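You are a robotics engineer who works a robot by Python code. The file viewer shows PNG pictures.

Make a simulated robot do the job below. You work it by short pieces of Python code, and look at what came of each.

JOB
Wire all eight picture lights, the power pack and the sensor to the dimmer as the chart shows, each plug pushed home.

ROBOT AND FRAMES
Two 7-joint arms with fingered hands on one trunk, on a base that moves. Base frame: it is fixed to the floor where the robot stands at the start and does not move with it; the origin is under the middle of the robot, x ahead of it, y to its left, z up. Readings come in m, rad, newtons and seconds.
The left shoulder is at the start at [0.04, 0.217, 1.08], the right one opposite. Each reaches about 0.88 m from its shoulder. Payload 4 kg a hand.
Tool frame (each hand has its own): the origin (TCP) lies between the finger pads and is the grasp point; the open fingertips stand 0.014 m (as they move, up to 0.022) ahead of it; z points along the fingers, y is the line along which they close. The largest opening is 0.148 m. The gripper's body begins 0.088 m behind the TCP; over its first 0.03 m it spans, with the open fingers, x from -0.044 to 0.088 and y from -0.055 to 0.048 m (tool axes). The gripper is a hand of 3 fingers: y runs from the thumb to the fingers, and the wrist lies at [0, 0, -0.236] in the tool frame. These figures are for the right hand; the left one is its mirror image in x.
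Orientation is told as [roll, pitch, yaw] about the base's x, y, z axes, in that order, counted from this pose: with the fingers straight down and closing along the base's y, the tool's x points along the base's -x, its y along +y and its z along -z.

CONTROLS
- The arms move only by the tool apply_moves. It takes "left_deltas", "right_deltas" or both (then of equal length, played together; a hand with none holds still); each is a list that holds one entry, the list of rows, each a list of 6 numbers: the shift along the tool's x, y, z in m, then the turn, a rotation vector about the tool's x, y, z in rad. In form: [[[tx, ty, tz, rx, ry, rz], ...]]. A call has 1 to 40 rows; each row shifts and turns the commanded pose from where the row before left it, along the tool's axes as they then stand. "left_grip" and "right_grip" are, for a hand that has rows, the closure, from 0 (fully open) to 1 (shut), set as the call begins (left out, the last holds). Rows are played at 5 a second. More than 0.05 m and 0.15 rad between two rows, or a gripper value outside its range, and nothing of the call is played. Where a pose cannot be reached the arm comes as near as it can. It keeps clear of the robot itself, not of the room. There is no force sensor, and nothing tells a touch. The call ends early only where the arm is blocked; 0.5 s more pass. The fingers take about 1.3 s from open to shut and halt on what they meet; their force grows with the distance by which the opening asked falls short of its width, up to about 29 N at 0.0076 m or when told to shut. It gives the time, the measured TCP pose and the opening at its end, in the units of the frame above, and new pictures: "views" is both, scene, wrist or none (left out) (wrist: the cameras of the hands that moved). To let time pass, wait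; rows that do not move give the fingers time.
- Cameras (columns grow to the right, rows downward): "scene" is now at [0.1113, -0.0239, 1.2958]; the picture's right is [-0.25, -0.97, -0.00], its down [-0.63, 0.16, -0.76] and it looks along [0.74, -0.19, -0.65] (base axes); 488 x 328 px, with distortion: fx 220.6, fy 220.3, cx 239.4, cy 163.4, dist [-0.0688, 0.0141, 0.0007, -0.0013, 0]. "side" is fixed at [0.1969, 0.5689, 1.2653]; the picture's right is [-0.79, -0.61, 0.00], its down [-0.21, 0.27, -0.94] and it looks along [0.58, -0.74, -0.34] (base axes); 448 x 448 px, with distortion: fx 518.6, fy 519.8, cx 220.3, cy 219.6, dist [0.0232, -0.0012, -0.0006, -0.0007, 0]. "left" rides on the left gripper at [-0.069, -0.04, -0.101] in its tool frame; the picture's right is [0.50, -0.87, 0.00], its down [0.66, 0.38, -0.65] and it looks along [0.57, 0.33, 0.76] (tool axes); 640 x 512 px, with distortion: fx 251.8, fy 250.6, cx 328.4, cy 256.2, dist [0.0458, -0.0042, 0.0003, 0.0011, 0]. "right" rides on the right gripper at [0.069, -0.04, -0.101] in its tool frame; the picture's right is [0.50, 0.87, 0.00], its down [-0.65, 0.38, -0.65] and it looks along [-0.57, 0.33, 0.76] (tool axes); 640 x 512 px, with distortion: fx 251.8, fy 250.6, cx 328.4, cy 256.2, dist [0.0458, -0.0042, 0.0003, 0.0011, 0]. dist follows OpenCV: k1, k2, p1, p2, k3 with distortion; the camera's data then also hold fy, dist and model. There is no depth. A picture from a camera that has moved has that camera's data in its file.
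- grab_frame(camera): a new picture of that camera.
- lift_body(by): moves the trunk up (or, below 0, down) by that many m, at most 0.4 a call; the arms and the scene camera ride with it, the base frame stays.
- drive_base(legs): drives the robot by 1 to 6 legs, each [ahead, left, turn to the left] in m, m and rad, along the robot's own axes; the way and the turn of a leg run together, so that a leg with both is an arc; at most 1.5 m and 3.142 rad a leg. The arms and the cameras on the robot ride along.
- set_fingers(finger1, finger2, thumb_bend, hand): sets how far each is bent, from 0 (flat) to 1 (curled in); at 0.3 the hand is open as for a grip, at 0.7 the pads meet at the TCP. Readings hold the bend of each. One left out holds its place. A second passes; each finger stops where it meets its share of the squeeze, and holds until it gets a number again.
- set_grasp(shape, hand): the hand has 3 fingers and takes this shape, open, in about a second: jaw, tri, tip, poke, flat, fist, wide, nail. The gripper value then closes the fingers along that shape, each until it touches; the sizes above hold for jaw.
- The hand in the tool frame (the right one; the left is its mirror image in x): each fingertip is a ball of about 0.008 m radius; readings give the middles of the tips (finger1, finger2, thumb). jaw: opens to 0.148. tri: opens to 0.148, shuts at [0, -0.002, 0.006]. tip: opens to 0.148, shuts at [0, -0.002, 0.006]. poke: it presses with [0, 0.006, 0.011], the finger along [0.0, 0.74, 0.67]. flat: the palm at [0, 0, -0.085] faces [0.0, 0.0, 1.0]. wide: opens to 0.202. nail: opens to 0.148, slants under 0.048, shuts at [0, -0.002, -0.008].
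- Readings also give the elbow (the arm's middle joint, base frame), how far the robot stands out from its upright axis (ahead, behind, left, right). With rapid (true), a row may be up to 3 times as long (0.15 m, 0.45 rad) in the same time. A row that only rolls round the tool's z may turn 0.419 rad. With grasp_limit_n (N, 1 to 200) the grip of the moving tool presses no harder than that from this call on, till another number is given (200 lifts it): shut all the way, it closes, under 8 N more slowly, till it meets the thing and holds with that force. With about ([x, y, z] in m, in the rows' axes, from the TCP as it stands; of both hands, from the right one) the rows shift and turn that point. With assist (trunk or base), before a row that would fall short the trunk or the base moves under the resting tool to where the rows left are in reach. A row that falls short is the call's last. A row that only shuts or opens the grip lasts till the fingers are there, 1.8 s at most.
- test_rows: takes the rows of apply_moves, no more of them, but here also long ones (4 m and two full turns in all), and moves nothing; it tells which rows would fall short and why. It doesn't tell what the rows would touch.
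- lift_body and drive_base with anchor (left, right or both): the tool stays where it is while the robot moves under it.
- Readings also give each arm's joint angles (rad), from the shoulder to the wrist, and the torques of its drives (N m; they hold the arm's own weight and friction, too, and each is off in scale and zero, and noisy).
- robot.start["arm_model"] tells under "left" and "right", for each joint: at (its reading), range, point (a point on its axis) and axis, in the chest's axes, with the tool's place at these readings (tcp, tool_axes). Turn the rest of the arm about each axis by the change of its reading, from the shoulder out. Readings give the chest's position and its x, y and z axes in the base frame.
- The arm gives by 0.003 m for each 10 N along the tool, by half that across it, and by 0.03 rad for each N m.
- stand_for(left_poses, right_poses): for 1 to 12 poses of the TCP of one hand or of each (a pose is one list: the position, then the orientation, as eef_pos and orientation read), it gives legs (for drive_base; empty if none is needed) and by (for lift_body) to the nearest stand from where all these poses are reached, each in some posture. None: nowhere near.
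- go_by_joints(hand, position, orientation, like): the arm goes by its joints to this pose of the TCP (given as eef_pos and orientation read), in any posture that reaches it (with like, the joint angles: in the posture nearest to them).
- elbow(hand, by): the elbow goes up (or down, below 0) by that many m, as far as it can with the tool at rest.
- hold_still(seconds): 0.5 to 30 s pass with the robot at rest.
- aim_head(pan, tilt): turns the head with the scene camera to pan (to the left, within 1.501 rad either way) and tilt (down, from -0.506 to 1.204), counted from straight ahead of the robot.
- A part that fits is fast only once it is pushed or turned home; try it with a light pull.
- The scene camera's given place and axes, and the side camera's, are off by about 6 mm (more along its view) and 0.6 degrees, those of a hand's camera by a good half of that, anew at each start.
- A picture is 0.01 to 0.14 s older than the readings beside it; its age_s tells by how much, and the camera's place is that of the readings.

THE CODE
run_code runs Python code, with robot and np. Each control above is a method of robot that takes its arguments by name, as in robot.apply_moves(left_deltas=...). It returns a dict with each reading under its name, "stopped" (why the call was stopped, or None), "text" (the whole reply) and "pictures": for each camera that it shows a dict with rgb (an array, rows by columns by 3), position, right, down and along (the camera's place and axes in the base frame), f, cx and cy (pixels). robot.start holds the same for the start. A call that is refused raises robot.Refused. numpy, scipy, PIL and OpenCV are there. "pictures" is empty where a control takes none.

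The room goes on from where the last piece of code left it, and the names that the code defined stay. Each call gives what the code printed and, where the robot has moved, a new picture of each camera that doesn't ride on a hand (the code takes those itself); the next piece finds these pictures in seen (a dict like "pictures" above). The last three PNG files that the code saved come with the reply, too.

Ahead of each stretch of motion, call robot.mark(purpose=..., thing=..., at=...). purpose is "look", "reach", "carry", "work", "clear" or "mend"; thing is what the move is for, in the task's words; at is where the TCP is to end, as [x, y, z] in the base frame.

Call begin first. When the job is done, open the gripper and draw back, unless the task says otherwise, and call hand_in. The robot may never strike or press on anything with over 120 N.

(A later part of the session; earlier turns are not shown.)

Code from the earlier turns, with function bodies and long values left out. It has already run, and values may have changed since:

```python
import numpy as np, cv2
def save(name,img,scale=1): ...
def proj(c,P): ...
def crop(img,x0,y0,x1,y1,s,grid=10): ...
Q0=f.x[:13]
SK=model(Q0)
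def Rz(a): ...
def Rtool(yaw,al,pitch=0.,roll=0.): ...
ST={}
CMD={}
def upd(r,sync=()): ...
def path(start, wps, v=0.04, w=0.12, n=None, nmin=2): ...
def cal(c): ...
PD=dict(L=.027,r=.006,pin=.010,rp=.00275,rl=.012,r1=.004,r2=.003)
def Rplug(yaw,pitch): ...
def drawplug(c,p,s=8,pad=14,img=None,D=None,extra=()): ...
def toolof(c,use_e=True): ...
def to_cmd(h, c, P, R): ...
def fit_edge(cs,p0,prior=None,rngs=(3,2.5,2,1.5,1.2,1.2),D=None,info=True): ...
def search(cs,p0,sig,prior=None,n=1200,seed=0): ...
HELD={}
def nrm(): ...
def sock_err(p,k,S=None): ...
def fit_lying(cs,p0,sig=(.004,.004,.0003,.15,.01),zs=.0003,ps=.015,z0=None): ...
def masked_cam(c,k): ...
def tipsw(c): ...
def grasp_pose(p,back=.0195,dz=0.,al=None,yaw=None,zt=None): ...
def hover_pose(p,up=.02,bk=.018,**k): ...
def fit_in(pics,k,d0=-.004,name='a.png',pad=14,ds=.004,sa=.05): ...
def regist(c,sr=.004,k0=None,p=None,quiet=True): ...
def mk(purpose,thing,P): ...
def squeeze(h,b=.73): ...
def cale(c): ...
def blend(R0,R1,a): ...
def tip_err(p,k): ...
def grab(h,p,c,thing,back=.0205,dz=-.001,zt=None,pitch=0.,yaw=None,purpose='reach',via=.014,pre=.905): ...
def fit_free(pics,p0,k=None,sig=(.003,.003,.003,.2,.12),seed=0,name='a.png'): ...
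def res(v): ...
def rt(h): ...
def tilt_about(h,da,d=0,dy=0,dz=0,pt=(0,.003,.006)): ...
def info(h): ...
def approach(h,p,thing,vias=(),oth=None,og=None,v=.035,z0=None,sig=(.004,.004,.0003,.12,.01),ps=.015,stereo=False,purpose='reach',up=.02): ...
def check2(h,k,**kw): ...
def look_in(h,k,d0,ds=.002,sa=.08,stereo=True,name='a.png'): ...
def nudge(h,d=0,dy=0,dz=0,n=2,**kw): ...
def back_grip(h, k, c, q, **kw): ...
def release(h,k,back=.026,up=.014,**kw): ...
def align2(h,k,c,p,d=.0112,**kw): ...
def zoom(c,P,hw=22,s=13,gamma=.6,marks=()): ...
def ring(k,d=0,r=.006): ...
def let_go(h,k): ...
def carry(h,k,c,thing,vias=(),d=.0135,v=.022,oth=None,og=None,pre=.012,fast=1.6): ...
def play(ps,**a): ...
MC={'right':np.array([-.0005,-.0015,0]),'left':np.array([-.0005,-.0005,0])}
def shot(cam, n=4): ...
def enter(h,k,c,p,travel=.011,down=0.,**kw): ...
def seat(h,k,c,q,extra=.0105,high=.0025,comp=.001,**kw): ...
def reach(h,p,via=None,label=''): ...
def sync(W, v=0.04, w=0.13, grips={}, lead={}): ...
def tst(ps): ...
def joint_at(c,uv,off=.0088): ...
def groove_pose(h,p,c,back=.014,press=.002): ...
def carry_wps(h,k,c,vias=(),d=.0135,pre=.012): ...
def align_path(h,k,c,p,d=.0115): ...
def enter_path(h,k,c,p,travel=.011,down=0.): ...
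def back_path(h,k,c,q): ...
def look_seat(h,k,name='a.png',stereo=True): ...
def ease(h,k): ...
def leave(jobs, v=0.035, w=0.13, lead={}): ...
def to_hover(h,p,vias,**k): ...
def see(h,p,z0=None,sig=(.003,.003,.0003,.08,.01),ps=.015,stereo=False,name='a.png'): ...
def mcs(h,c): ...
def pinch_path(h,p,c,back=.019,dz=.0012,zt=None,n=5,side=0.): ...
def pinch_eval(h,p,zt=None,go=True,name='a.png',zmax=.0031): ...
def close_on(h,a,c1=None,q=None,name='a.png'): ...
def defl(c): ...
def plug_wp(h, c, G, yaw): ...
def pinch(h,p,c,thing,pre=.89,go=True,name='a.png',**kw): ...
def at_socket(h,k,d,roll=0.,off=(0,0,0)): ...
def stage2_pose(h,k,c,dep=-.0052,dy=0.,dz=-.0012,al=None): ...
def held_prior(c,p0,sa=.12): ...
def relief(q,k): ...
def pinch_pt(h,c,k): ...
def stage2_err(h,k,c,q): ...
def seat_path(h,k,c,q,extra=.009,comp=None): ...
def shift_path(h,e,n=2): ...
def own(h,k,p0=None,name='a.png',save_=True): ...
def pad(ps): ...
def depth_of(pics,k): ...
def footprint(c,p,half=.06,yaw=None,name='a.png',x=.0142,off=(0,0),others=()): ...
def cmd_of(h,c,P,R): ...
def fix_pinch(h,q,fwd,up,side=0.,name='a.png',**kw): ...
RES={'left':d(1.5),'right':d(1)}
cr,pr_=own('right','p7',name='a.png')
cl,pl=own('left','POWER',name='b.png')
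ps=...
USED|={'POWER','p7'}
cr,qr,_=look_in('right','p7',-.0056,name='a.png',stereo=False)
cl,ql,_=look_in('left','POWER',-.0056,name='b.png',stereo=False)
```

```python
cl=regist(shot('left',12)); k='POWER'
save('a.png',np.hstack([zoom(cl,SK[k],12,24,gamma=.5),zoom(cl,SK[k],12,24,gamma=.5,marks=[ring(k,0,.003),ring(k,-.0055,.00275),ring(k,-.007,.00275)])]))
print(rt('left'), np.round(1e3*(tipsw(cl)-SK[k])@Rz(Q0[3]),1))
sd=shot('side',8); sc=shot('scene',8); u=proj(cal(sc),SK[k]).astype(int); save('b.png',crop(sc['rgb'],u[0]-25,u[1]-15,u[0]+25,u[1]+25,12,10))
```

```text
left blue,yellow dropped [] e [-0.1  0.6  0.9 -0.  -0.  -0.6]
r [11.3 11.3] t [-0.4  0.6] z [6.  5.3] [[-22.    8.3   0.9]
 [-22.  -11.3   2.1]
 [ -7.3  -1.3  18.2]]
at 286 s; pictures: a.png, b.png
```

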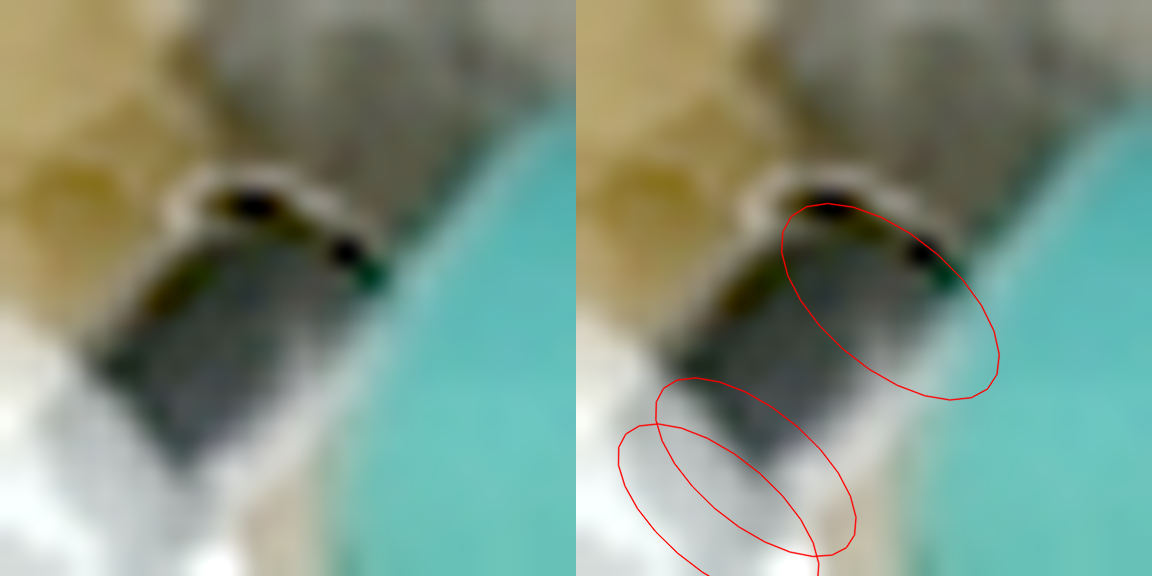

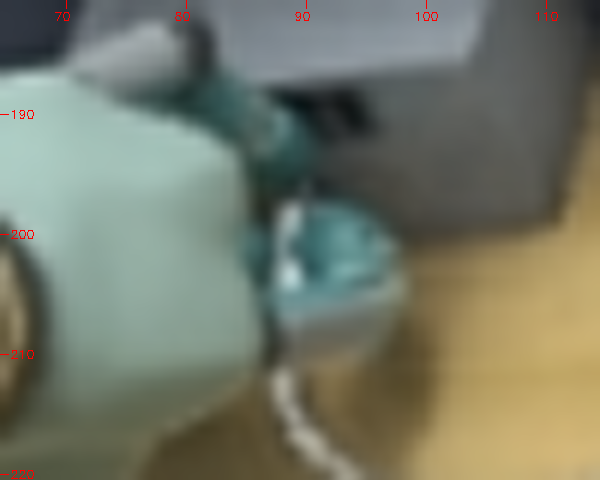

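```python
import inspect
import dis,io,contextlib
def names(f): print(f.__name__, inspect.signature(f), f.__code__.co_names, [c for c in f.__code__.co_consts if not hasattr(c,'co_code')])
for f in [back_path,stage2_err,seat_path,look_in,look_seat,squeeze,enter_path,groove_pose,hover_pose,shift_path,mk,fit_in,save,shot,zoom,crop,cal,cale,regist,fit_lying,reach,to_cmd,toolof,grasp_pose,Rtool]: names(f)
print(CMD); print(RES, HELD, USED, MC)
sc=shot('scene',3); sd=shot('side',3)
save('a.png',np.hstack([cv2.resize(sc['rgb'],(976,656),interpolation=cv2.INTER_CUBIC),cv2.resize(sd['rgb'],(656,656),interpolation=cv2.INTER_CUBIC)]))
pl=shot('left',3); pr_=shot('right',3)
save('b.png',np.hstack([pl['rgb'],pr_['rgb']]))
```

```text
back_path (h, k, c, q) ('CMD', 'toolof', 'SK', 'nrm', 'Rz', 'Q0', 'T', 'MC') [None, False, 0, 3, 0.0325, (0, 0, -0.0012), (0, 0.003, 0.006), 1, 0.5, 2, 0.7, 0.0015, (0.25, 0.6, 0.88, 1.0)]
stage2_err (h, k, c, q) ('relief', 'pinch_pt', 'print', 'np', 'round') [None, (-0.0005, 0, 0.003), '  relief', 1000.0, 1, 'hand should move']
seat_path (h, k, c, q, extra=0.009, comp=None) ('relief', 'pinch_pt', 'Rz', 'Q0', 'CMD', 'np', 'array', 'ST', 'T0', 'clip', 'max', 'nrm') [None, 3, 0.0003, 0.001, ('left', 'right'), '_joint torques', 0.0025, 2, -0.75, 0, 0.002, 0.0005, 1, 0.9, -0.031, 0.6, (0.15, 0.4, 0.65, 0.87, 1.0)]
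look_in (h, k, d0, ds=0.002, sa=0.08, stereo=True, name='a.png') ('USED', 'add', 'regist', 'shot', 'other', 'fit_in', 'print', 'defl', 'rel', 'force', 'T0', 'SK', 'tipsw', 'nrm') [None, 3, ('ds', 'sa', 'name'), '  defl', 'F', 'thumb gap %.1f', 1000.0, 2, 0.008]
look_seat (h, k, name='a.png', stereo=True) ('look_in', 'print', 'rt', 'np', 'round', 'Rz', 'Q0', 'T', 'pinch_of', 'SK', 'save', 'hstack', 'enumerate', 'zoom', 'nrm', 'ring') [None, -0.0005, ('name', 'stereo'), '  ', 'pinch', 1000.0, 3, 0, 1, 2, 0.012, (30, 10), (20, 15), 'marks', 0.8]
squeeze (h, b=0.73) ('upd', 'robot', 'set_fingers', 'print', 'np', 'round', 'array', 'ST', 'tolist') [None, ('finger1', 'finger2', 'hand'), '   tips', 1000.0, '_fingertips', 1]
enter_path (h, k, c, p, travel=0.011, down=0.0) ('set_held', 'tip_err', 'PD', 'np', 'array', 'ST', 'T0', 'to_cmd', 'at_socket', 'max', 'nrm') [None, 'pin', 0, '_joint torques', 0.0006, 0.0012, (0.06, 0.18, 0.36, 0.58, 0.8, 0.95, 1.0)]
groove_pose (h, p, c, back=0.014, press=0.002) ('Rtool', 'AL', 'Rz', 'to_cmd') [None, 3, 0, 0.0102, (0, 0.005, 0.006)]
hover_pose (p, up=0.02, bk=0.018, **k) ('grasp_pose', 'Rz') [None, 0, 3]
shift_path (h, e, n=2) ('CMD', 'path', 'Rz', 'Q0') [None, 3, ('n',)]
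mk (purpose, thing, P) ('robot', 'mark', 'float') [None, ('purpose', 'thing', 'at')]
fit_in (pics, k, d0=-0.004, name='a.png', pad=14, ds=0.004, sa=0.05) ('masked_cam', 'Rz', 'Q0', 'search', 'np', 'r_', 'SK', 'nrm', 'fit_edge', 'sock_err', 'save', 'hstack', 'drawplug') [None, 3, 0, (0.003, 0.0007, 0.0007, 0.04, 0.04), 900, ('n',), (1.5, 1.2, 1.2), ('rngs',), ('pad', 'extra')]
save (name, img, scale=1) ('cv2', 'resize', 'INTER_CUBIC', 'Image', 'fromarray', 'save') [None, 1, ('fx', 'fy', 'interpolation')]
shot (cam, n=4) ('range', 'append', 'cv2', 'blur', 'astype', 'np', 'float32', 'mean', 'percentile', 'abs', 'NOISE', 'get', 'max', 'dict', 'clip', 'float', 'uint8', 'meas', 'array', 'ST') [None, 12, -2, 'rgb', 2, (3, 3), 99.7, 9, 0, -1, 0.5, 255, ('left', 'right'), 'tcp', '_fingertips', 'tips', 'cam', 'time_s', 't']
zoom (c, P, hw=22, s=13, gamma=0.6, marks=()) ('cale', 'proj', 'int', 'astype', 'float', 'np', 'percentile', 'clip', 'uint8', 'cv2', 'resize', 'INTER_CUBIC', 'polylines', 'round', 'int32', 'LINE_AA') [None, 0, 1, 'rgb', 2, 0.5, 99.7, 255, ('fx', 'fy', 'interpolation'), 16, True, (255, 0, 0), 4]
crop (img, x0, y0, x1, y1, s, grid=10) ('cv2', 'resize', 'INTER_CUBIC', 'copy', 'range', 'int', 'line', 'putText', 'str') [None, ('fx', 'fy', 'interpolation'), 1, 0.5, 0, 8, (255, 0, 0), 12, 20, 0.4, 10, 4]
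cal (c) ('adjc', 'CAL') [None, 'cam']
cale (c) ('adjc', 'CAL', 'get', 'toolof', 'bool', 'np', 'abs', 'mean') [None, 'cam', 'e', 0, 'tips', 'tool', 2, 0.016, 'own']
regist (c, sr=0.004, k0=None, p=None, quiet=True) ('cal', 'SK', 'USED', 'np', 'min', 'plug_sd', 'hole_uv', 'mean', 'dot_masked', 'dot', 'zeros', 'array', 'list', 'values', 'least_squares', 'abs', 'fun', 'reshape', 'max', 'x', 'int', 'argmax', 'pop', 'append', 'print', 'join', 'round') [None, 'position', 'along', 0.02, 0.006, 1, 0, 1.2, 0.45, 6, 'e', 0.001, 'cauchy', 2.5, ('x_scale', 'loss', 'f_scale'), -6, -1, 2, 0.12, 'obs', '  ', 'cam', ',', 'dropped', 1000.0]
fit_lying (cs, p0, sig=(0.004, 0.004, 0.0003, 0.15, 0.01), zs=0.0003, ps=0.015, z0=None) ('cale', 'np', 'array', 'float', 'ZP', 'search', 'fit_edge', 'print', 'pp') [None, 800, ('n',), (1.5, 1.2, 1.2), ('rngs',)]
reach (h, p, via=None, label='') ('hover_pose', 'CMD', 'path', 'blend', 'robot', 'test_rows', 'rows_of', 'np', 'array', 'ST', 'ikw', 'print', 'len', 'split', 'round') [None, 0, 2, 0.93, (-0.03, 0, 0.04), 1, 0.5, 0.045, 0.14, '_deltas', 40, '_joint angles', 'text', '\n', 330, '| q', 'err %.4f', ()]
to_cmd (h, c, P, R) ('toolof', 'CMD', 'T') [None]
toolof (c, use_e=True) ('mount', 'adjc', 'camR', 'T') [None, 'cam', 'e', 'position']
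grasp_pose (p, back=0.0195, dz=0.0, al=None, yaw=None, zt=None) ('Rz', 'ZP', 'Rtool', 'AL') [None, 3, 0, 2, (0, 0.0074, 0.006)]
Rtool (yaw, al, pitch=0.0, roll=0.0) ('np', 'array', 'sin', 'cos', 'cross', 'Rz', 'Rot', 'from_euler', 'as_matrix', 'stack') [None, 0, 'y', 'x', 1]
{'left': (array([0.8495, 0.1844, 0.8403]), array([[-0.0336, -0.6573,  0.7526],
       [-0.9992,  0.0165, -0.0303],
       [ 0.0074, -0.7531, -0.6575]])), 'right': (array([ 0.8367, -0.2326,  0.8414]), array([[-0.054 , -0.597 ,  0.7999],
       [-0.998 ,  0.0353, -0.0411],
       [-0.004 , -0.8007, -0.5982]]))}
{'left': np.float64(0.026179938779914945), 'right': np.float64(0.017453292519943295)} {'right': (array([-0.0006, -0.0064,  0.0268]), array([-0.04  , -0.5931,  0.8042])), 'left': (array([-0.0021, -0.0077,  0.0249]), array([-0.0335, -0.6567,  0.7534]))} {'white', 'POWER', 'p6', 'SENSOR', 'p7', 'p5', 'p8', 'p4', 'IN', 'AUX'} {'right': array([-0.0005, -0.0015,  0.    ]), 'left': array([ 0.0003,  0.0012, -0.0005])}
at 286 s; pictures: a.png, b.png
```

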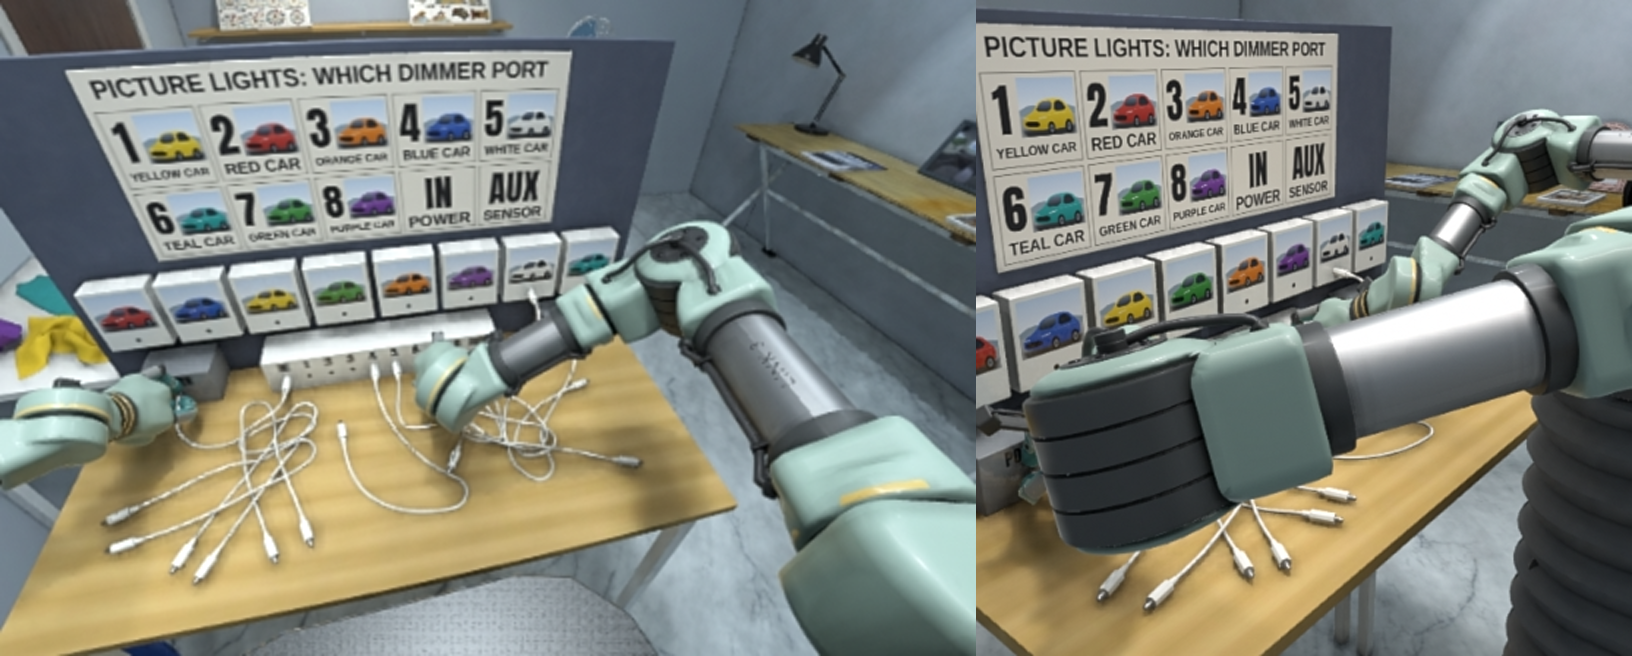

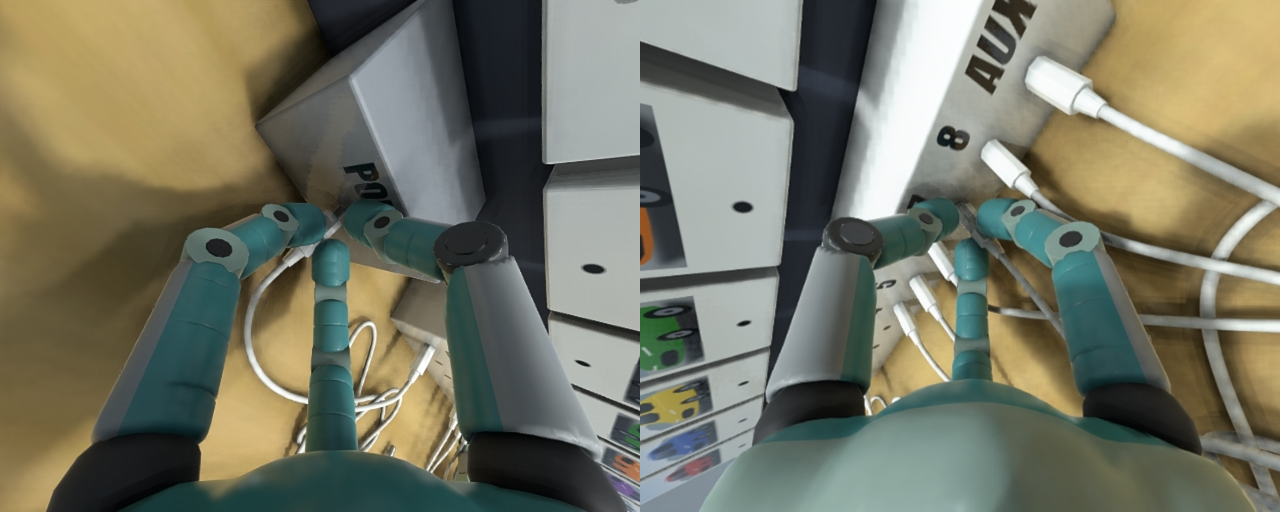

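```python
print(PD)
cl,ql,osl=look_in('left','POWER',-.0065,stereo=False,name='a.png')
cr,qr,osr=look_in('right','p7',-.0055,stereo=False,name='b.png')
save('c.png',np.hstack([zoom(cl,ql[:3],26,13,marks=[ring('POWER',0,.0036)]),zoom(cr,qr[:3],26,13,marks=[ring('p7',0,.0036)])]))
print(rt('left'),rt('right'))
```

```text
{'L': 0.0251, 'r': 0.00605, 'pin': 0.0095, 'rp': 0.0027, 'rl': 0.011, 'r1': 0.0041, 'r2': 0.0028}
   left blue,yellow dropped [] e [-0.1  0.6  0.9 -0.  -0.  -0.6]
   edges [62] sd mm [0.38 0.29 0.4 ] deg [1.4 2.5]
   front vs POWER: depth -7.2 side 0.7 up -1.6 | tip side 0.6 up -0.4 | yaw -1.0 pitch 7.7
  defl 0.1 ahead 14.3 side -2.5 up -5.1 | alpha 40.7 yaw-in-hand 0.8 F 4.1 thumb gap -0.7
   right p3,red,blue,yellow,green,orange dropped [] e [-0.  -0.4 -0.5  1.1  0.7 -1. ]
   edges [77] sd mm [0.63 0.33 0.42] deg [1.8 3.1]
   front vs p7: depth -5.6 side -0.7 up -0.8 | tip side -0.8 up -0.5 | yaw -0.7 pitch 1.7
  defl -0.7 ahead 20.5 side 0.5 up -2.4 | alpha 51.5 yaw-in-hand -0.8 F 7.0 thumb gap 5.3
r [11.3 11.3] t [-0.4  0.6] z [6.  5.3] r [13.5 13.1] t [ 0.6 -0.6] z [6.8 7.1]
at 286 s; pictures: a.png, b.png, c.png
```

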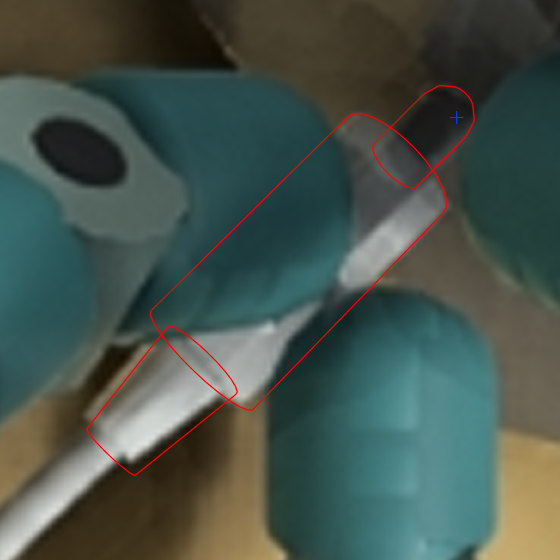

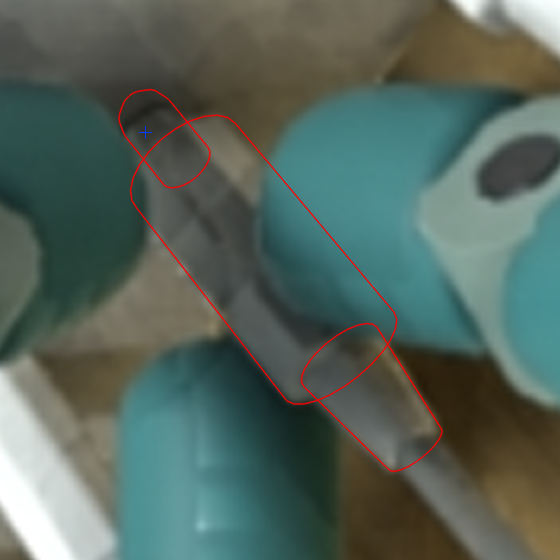

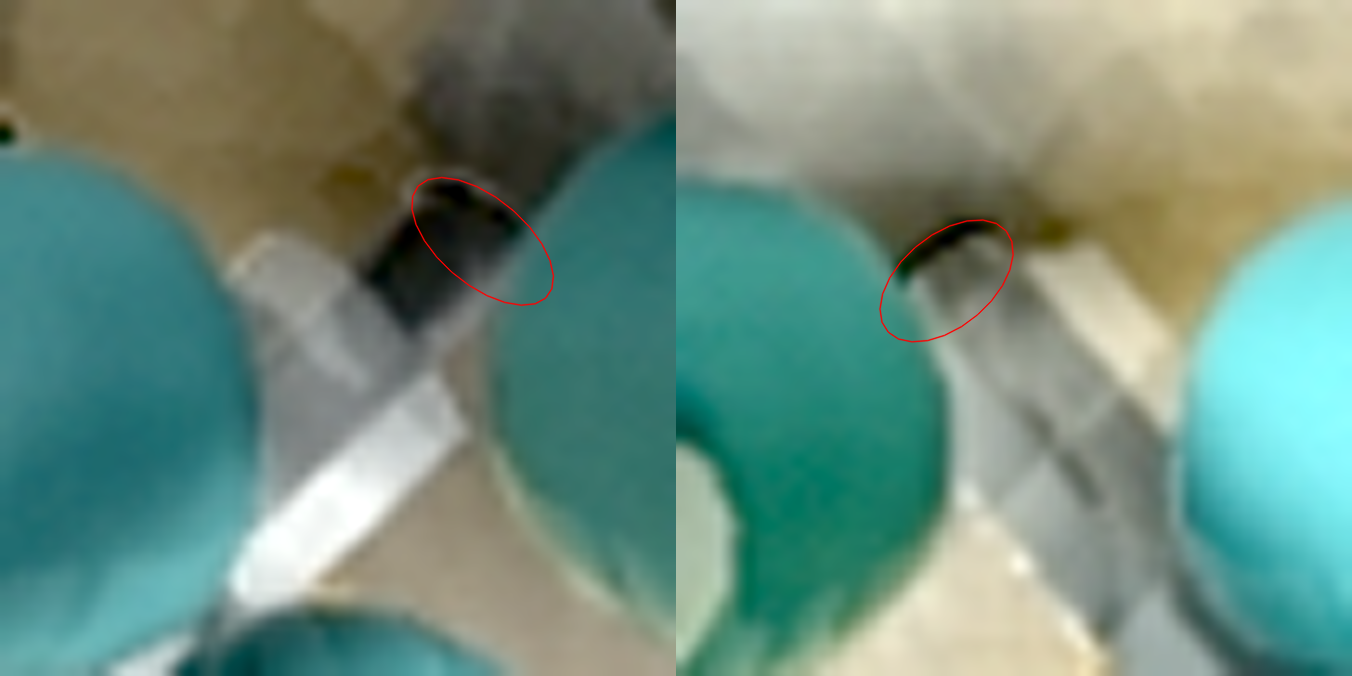

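```python
for k,v in ST.items():
    if 'left' in k: print(k,np.round(v,4) if not isinstance(v,(str,dict)) else v)
print(np.round((tipsw(cl)-SK['POWER'])@Rz(Q0[3])*1e3,1))
print(np.round((tipsw(cr)-SK['p7'])@Rz(Q0[3])*1e3,1))
bp=back_path('right','p7',cr,qr); print([np.round((p[0]-CMD['right'][0])@Rz(Q0[3])*1e3,1) for p in bp])
s2=stage2_pose('right','p7',cr); print(np.round((s2[0]-CMD['right'][0])@Rz(Q0[3])*1e3,1))
```

```text
left_eef_pos [0.8466 0.1852 0.8409]
left_orientation [-0.845  0.005  1.54 ]
left_finger_gap 0.0091
left_shape fingers
left_bend [0.68 0.68 0.65]
left_fingertips [[-0.0096  0.006   0.006 ]
 [ 0.0101  0.0051  0.0053]
 [ 0.0001 -0.0167  0.0056]]
left_joint angles [ 1.271  0.976 -1.637  1.728  0.775 -0.913 -1.695]
left_joint torques [16.02  2.73  6.42 -0.64 -0.81  0.25 -0.17]
left_elbow [0.4628 0.357  1.0825]
trunk travel left (down, up) [-0.32   0.186]
left joints allow a turn about the tool's z of [ 1.92  -6.283]
[[-22.    8.3   0.9]
 [-22.  -11.3   2.1]
 [ -7.3  -1.3  18.2]]
[[-26.3 -11.4   1.4]
 [-26.   11.6   0.6]
 [-13.3   0.3  20.1]]
[array([-7.1, -0. ,  0. ]), array([-7.1, -0. ,  0. ]), array([-9.9,  0. , -1.8]), array([-13.9,   0.1,  -4.2]), array([-17.1,   0.2,  -6.2]), array([-18.5,   0.2,  -7.1])]
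[-17.7   1.   -7.5]
at 286 s; pictures: none, as the robot has not moved
```

```python
B=Rz(Q0[3]); Pc,Rc=CMD['left']
pl=[(Pc+B@e,Rc) for e in ([-.0005,0,.001],[-.0005,0,.002],[0,0,.0025],[.001,0,.0025],[.002,0,.0025],[.0025,0,.0025])]
mk('work','power pack plug',pl[-1][0])
upd(robot.set_fingers(thumb_bend=.683,hand='left'))
play({'left':pl,'right':bp},right_grip=.85)
cl,ql,osl=look_in('left','POWER',-.0062,stereo=False,name='a.png')
cr,qr,osr=look_in('right','p7',-.0055,sa=.12,stereo=False,name='b.png'); stage2_err('right','p7',cr,qr)
save('c.png',np.hstack([zoom(cl,ql[:3],26,13,marks=[ring('POWER',0,.0036)]),zoom(cr,qr[:3]-.012*nrm(),34,10,marks=[ring('p7',0,.0036)])[:676]]))
print(rt('left'),rt('right'))
```

```text
left t=288.4 m-c [-1.2  0.5  0.9] q [ 1.27  0.97 -1.63  1.73  0.77 -0.92 -1.69]
  right t=288.4 m-c [-1.3 -1.   0.1] q [ 1.54  0.34 -2.14  1.84  0.82 -1.54 -0.63]
   left blue,yellow dropped [] e [ 0.4  0.3 -0.1 -0.4  1.2 -0.5]
   edges [19] sd mm [0.55 0.52 0.58] deg [2.3 4. ]
   front vs POWER: depth -5.4 side 0.8 up -0.4 | tip side -0.3 up 0.2 | yaw -7.0 pitch 3.3
  defl -0.2 ahead 11.6 side -3.8 up -7.2 | alpha 45.4 yaw-in-hand 6.6 F 0.1 thumb gap -2.3
   right red,blue,yellow,green,orange dropped [] e [ 0.1 -0.5  0.7 -0.3  0.3  0.2]
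   edges [87] sd mm [0.68 0.25 0.44] deg [1.8 2.8]
   front vs p7: depth -4.4 side 0.2 up -0.4 | tip side 0.1 up 0.3 | yaw -0.8 pitch 3.9
  defl -0.3 ahead 38.5 side 0.5 up 4.6 | alpha 49.6 yaw-in-hand -0.8 F -3.9 thumb gap 17.4
  relief [-37.3   0.6  -2.6] hand should move [1.3 0.4 0.7]
r [8.4 7.5] t [-0.2  0. ] z [4.4 4.9] r [19.8 20.7] t [-0.1  0.1] z [6.7 6.5]
at 288 s; pictures: scene, side, a.png, b.png, c.png
```

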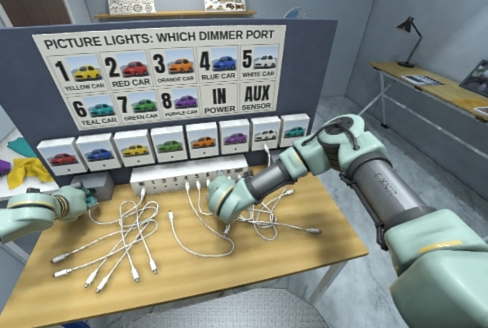

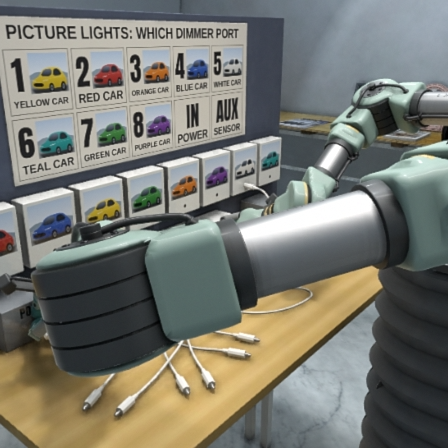

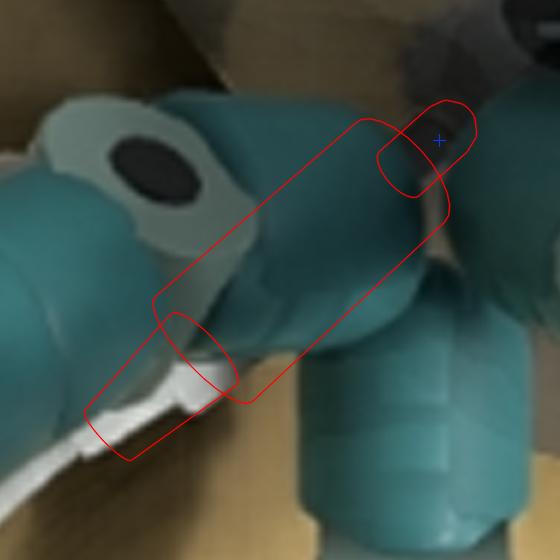

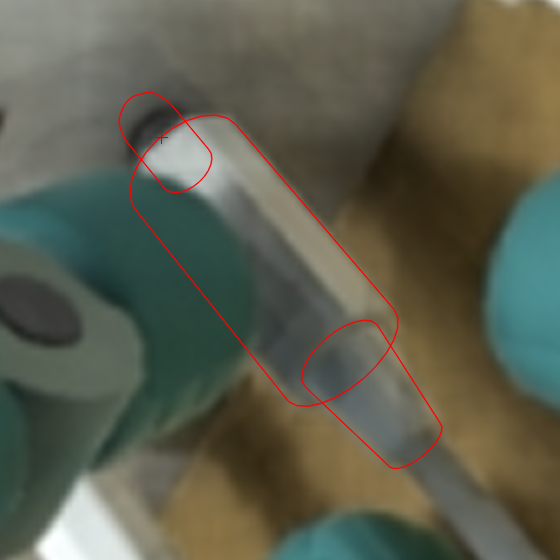

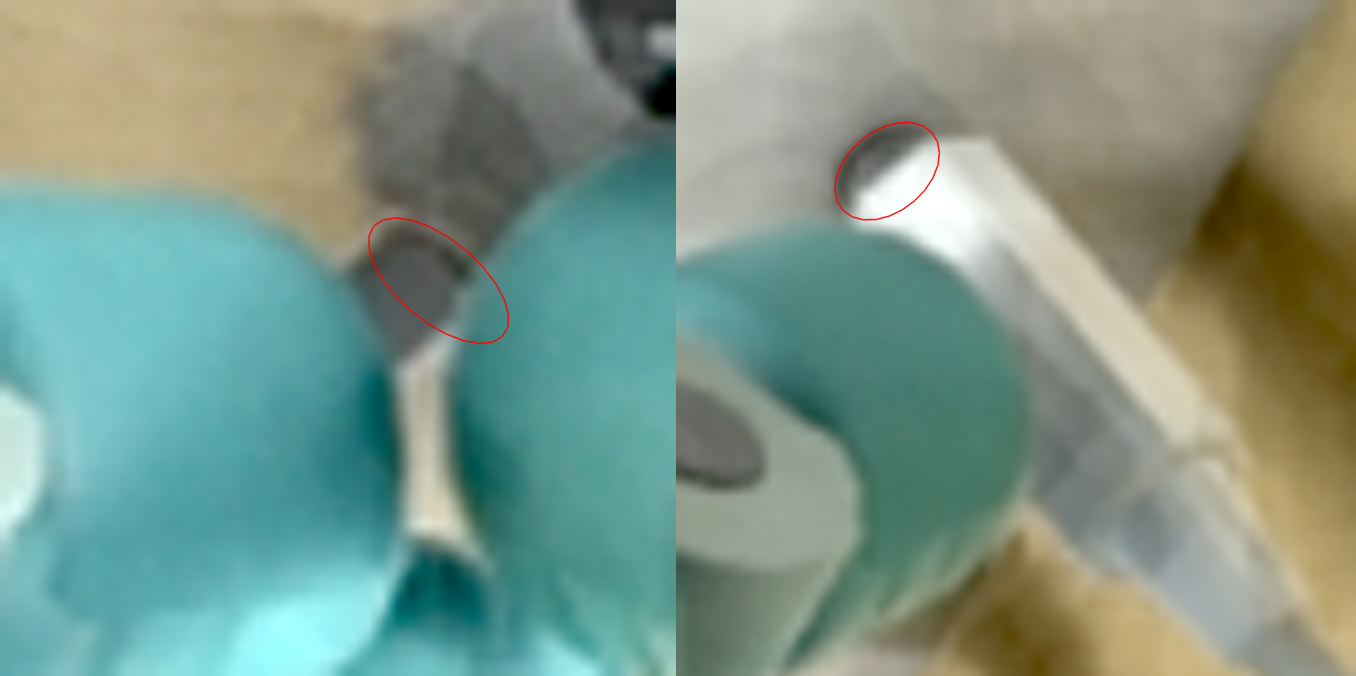

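```python
s2=stage2_pose('left','POWER',cl,dep=-.007,dz=-.0055); Pc,Rc=CMD['left']; print(np.round((s2[0]-Pc)@B*1e3,1))
pl=path(CMD['left'],[(Pc+B@[-.009,0,-.001],blend(Rc,s2[1],.5)),s2],n=6)
mk('work','power pack plug and port 7 plug',s2[0])
upd(robot.set_fingers(finger1=.635,finger2=.635,hand='left'))
squeeze('right')
ps=seat_path('right','p7',cr,qr)
play(pad({'left':pl,'right':ps}))
cl,ql,osl=look_in('left','POWER',-.007,sa=.2,stereo=False,name='a.png'); stage2_err('left','POWER',cl,ql)
o=look_seat('right','p7',name='b.png',stereo=False)
save('c.png',zoom(cl,SK['POWER']-.02*nrm(),40,10,marks=[ring('POWER',0,.0036)]))
```

```text
[-24.9  -0.7 -12.9]
   tips [[8.4, 3.9, 4.8], [-7.5, 4.3, 5.2], [0.2, -18.7, 6.6]]
  left t=293.3 m-c [-0.5  2.2  1.5] q [ 1.21  1.01 -1.62  1.8   0.67 -0.95 -1.6 ]
  right t=293.3 m-c [-8.1 -1.3 -1.5] q [ 1.55  0.34 -2.14  1.8   0.83 -1.47 -0.69]
   left yellow,green,orange dropped [] e [ 0.4 -0.9 -0.1  0.6  0.7 -1. ]
   edges [62] sd mm [1.38 0.55 0.72] deg [1.7 2.7]
   front vs POWER: depth -6.9 side 2.1 up 0.9 | tip side -0.0 up -0.6 | yaw -13.1 pitch -9.2
  defl -0.5 ahead 34.3 side -10.7 up 18.0 | alpha 59.2 yaw-in-hand 13.0 F 0.0 thumb gap 22.6
  relief [-38.7   9.5   6.2] hand should move [ 1.8  9.9 14.3]
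   right p3,red,blue,yellow,green,orange dropped [] e [-0.  -0.2  0.3 -2.2 -0.5 -0.8]
   edges [56] sd mm [0.61 0.27 0.43] deg [2.1 3.1]
   front vs p7: depth 0.7 side 0.1 up -0.0 | tip side -0.1 up 0.6 | yaw -1.3 pitch 3.9
  defl -5.7 ahead 35.5 side -0.9 up 1.1 | alpha 48.9 yaw-in-hand -0.2 F 14.4 thumb gap 8.7
   r [12.2  9.3] t [-4.5 -3.7] z [5.1 5.1] pinch [-34.6  -0.   -3.6]
at 293 s; pictures: scene, side, a.png, b.png, c.png
```

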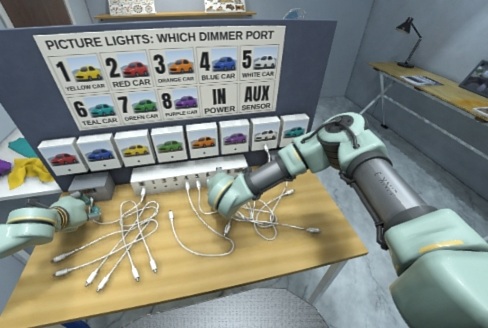

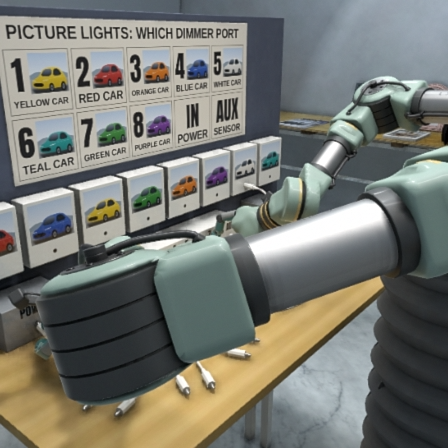

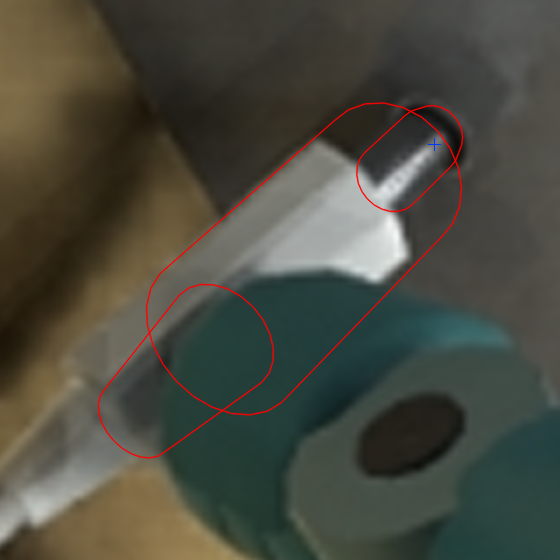

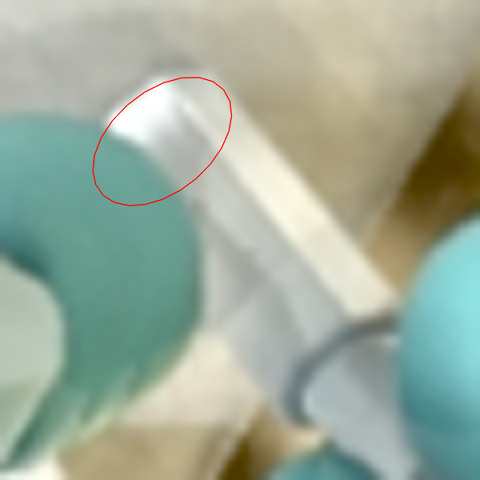

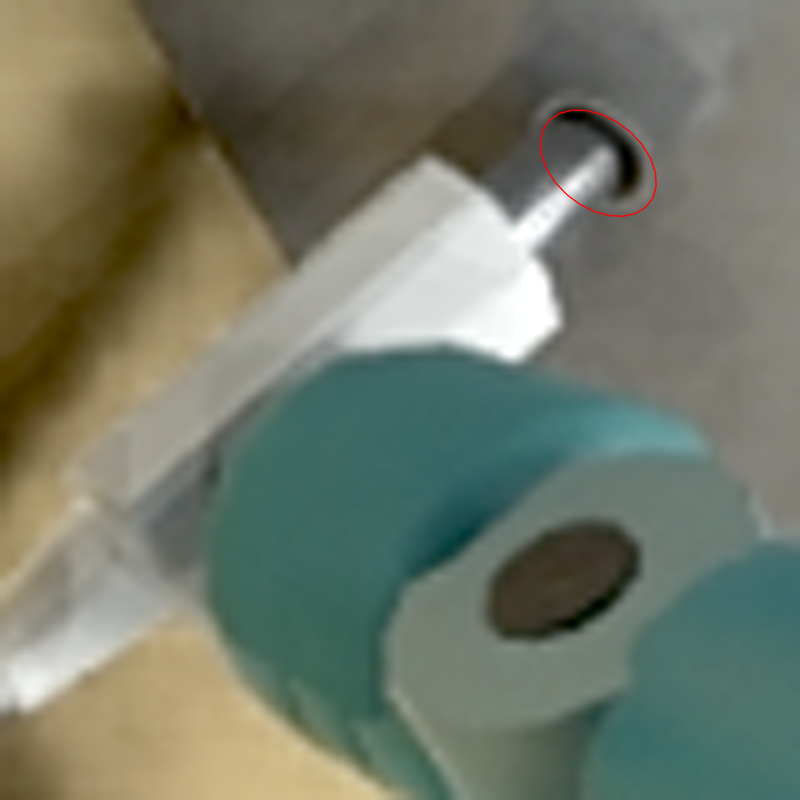

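```python
def fit_hang(pics,k,pitch0=.25,yaw0=0.,ins=.002,name='a.png',sa=.1):
    cs=[masked_cam(x,k) for x in pics]; B=Rz(Q0[3])
    def pose(ins,yw,pt): 
        X=Rplug(Q0[3]+yw,pt)[:,0]; return np.r_[SK[k]-(PD['pin']-ins)*X,Q0[3]+yw,pt]
    def pr(v):
        X=Rplug(v[3],v[4])[:,0]; tip=v[:3]+(PD['pin']-ins)*X; e=B.T@(tip-SK[k])
        return np.r_[e/[.001,.0005,.0005],(v[3]-Q0[3]-yaw0)/sa,(v[4]-pitch0)/sa]
    q=search(cs,pose(ins,yaw0,pitch0),(.001,.0008,.0008,.05,.05),pr,n=1200); q=fit_edge(cs,q,pr,rngs=(1.5,1.2,1.2)); sock_err(q,k)
    save(name,np.hstack([drawplug(x,q,pad=14,extra=[SK[k]]) for x in cs])); return q
print(Rplug(0,.2)[:,0], ql)
ql=fit_hang([cl],'POWER',pitch0=.25*np.sign(Rplug(0,.2)[2,0]))
stage2_err('left','POWER',cl,ql)
print(np.round((tipsw(cl)-SK['POWER'])@B*1e3,1))
sd=shot('side',6); save('b.png',zoom(sd,SK['POWER']-.02*nrm(),40,10,marks=[ring('POWER',0,.0036)]))
sc=shot('scene',6); save('c.png',zoom(sc,SK['POWER']-.02*nrm(),25,16,marks=[ring('POWER',0,.0036)]))
```

```text
[0.9801 0.     0.1987] [ 0.8626  0.1875  0.8301 -0.2543 -0.1598]
   edges [110] sd mm [0.35 0.23 0.35] deg [1.2 2. ]
   front vs POWER: depth -7.7 side 0.3 up -2.9 | tip side 0.4 up 0.3 | yaw 0.0 pitch 20.0
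  relief [-38.7   0.3 -14.2] hand should move [ 1.8  0.7 -6.1]
[[-45.5  16.5 -11.3]
 [-45.2 -18.2 -11.7]
 [-30.6  -1.3   4.7]]
at 293 s; pictures: a.png, b.png, c.png
```

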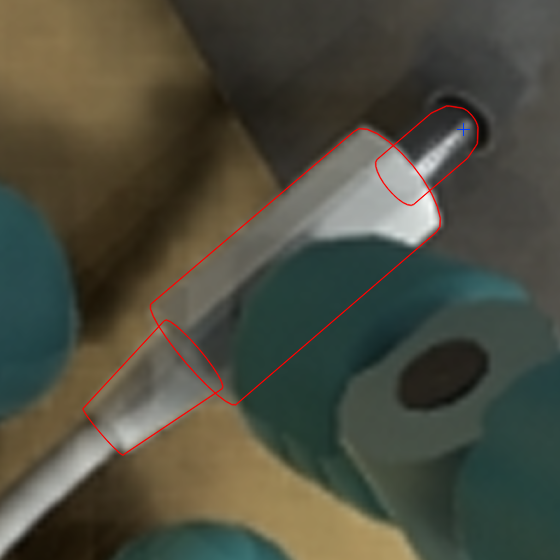

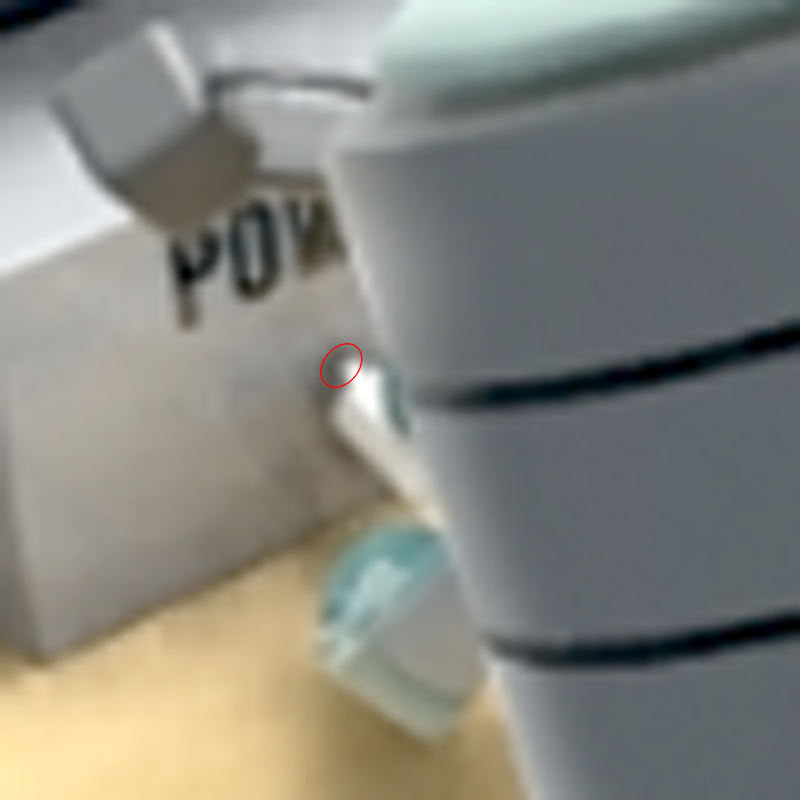

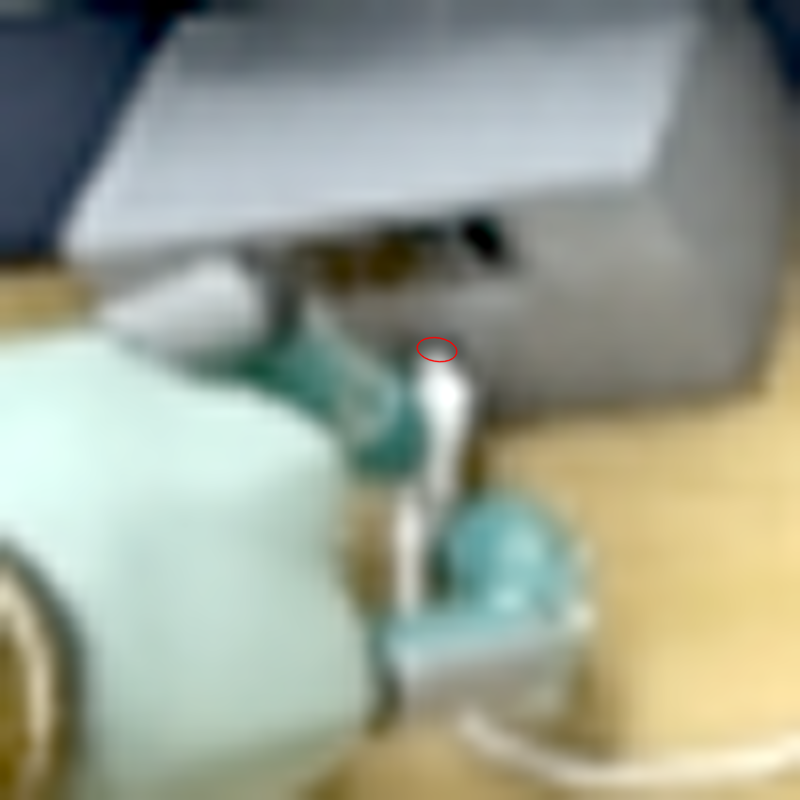

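```python
cr=o[0] if isinstance(o,tuple) else regist(shot('right',3))
s5=stage2_pose('right','p5',cr,dep=-.0015,dz=-.0005)
Pc,Rc=CMD['right']; A,upw=ease('right','p7')
print(np.round((upw[0]-SK['p7'])@B*1e3,1),np.round((s5[0]-SK['p5'])@B*1e3,1))
wps=[(upw[0]+B@[-.004,.012,.017],Rc),(s5[0]+B@[-.016,-.010,.033],s5[1]),(s5[0]+B@[-.010,0,.016],s5[1]),s5]
ps=leave({'right':('p7',wps)},v=.025)
ps['left']=shift_path('left',[.0018,.0007,-.007],n=3)
ps=pad(ps)
if tst(ps):
    mk('reach','port 5 plug and power pack plug',s5[0])
    upd(robot.set_fingers(thumb_bend=.59,hand='left'))
    play(ps,right_grip=.85)
    cl=regist(shot('left',4)); ql=fit_hang([cl],'POWER',pitch0=.33,name='a.png'); stage2_err('left','POWER',cl,ql); print(np.round((tipsw(cl)-SK['POWER'])@B*1e3,1))
    cr,qr,osr=look_in('right','p5',-.0015,sa=.05,stereo=False,name='b.png'); stage2_err('right','p5',cr,qr)
    save('c.png',np.hstack([depth_of([cr],k) for k in('p6','p7','p8')]),.8)
```

```text
[-51.8   1.3  23.9] [-36.3   1.4   5.8]
9 rows: every row is in reach
left fingertips at the last pose, as now bent (base frame): [[0.827, 0.204, 0.812], [0.826, 0.169, 0.812], [0.84, 0.185, 0.829]]
right fingertips at the last pose, as now bent (base frame): [[0.822, -0.17, 0.825], [0.823, -0.155, 0.826], [0.841, -0.163, 0.846]]
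  right t=296.6 m-c [-2.6 -1.5  0.6] q [ 1.54  0.18 -2.09  1.7   0.95 -1.49 -0.72]
  left t=296.6 m-c [ 0.9  0.1 -0.9] q [ 1.19  1.   -1.61  1.78  0.64 -0.94 -1.6 ]
   left green dropped [] e [ 0.1 -0.1 -0.   0.2  0.1 -0.3]
   edges [135] sd mm [0.27 0.22 0.32] deg [1.  1.5]
   front vs POWER: depth -7.1 side 0.3 up -3.3 | tip side 0.6 up 0.3 | yaw 2.1 pitch 22.7
  relief [-37.5  -0.9 -16.1] hand should move [-0.3 -0.  -0.2]
[[-42.2  16.1 -19. ]
 [-41.9 -18.6 -19.4]
 [-17.3  -2.    9.9]]
   right p2,p3,red,blue,yellow,green dropped [] e [-0.   0.1 -0.6 -0.5 -0.6  0.8]
   edges [83] sd mm [0.47 0.24 0.41] deg [1.2 1.8]
   front vs p5: depth -1.2 side -0.3 up -0.2 | tip side 0.1 up -0.2 | yaw 2.4 pitch 0.3
  defl -0.5 ahead 40.5 side 1.6 up 5.3 | alpha 49.8 yaw-in-hand -2.0 F 0.2 thumb gap 14.6
  relief [-34.2  -1.7  -0.4] hand should move [ 2.5 -0.6  1.8]
   front vs p6: depth -1.5 side -0.2 up 0.2 | tip side -0.3 up 0.1 | yaw -0.3 pitch -0.2
   front vs p7: depth 0.1 side -0.2 up -0.1 | tip side -0.1 up -0.1 | yaw 0.3 pitch 0.1
   front vs p8: depth 0.0 side 0.0 up 0.0 | tip side 0.0 up 0.0 | yaw 0.0 pitch -0.0
at 297 s; pictures: scene, side, a.png, b.png, c.png
```

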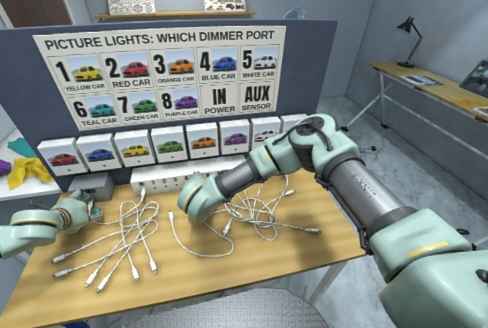

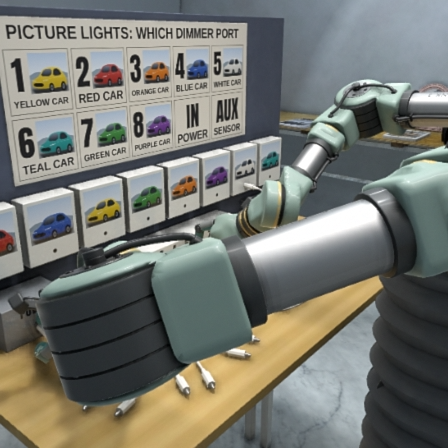

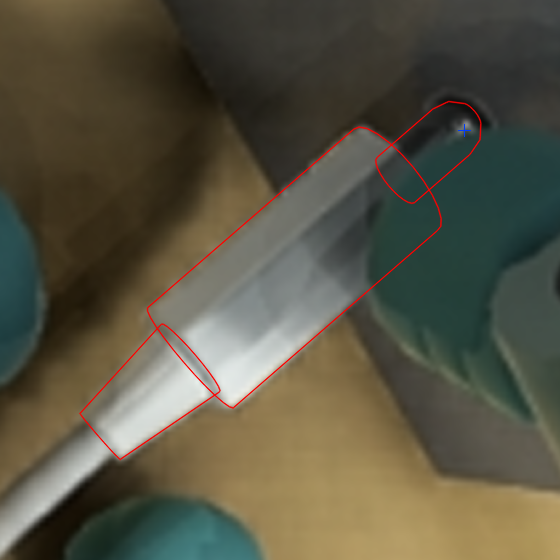

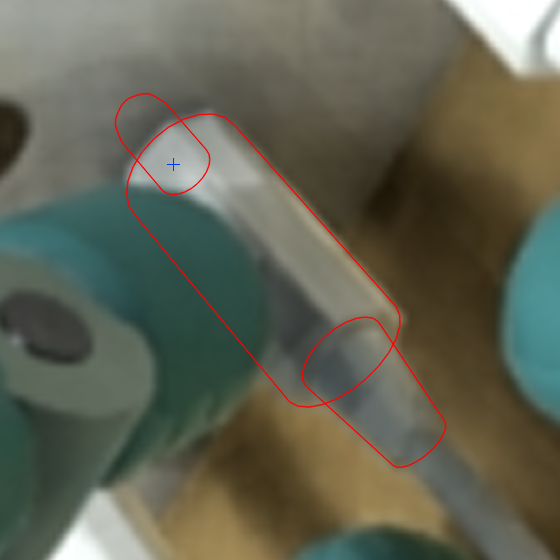

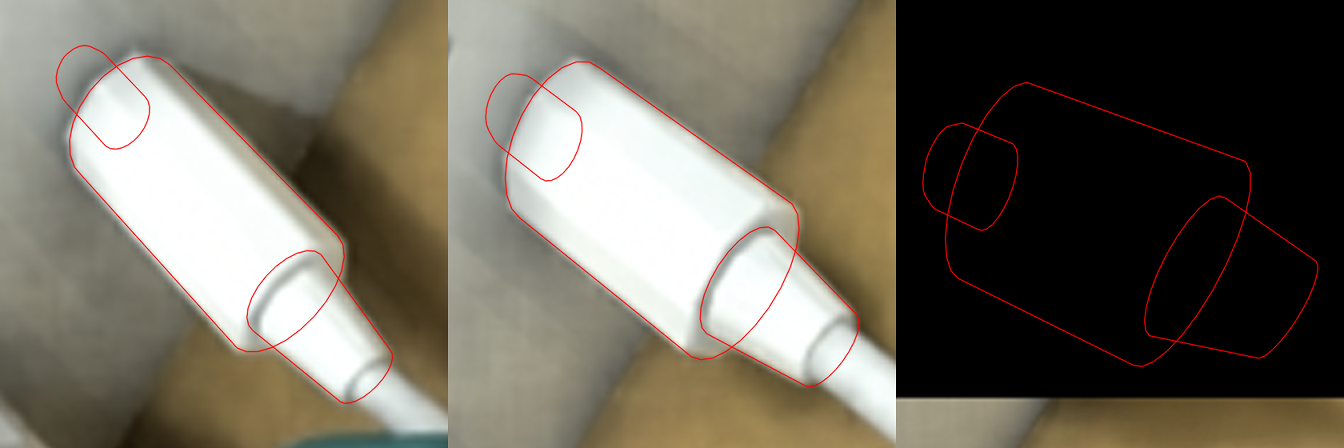

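```python
cr=regist(shot('right',8))
def ov(c,k,dep,pad=8):
    return drawplug(masked_cam(c,None),np.r_[SK[k]+dep*nrm(),Q0[3],0],pad=pad)
save('a.png',np.hstack([ov(cr,'p6',0),ov(cr,'p6',-.0015),ov(cr,'p7',0)]))
save('b.png',np.hstack([zoom(cr,SK[k]-.015*nrm(),36,10) for k in('p6','p7')]))
for i in range(3): depth_of([cr],'p6')
```

```text
right p2,p3,red,blue,yellow,green dropped [] e [-0.   0.1 -0.6 -0.5 -0.6  0.8]
   front vs p6: depth -1.5 side -0.2 up 0.2 | tip side -0.3 up 0.1 | yaw -0.3 pitch -0.2
   front vs p6: depth -1.5 side -0.2 up 0.2 | tip side -0.3 up 0.1 | yaw -0.3 pitch -0.2
   front vs p6: depth -1.5 side -0.2 up 0.2 | tip side -0.3 up 0.1 | yaw -0.3 pitch -0.2
at 297 s; pictures: a.png, b.png
```

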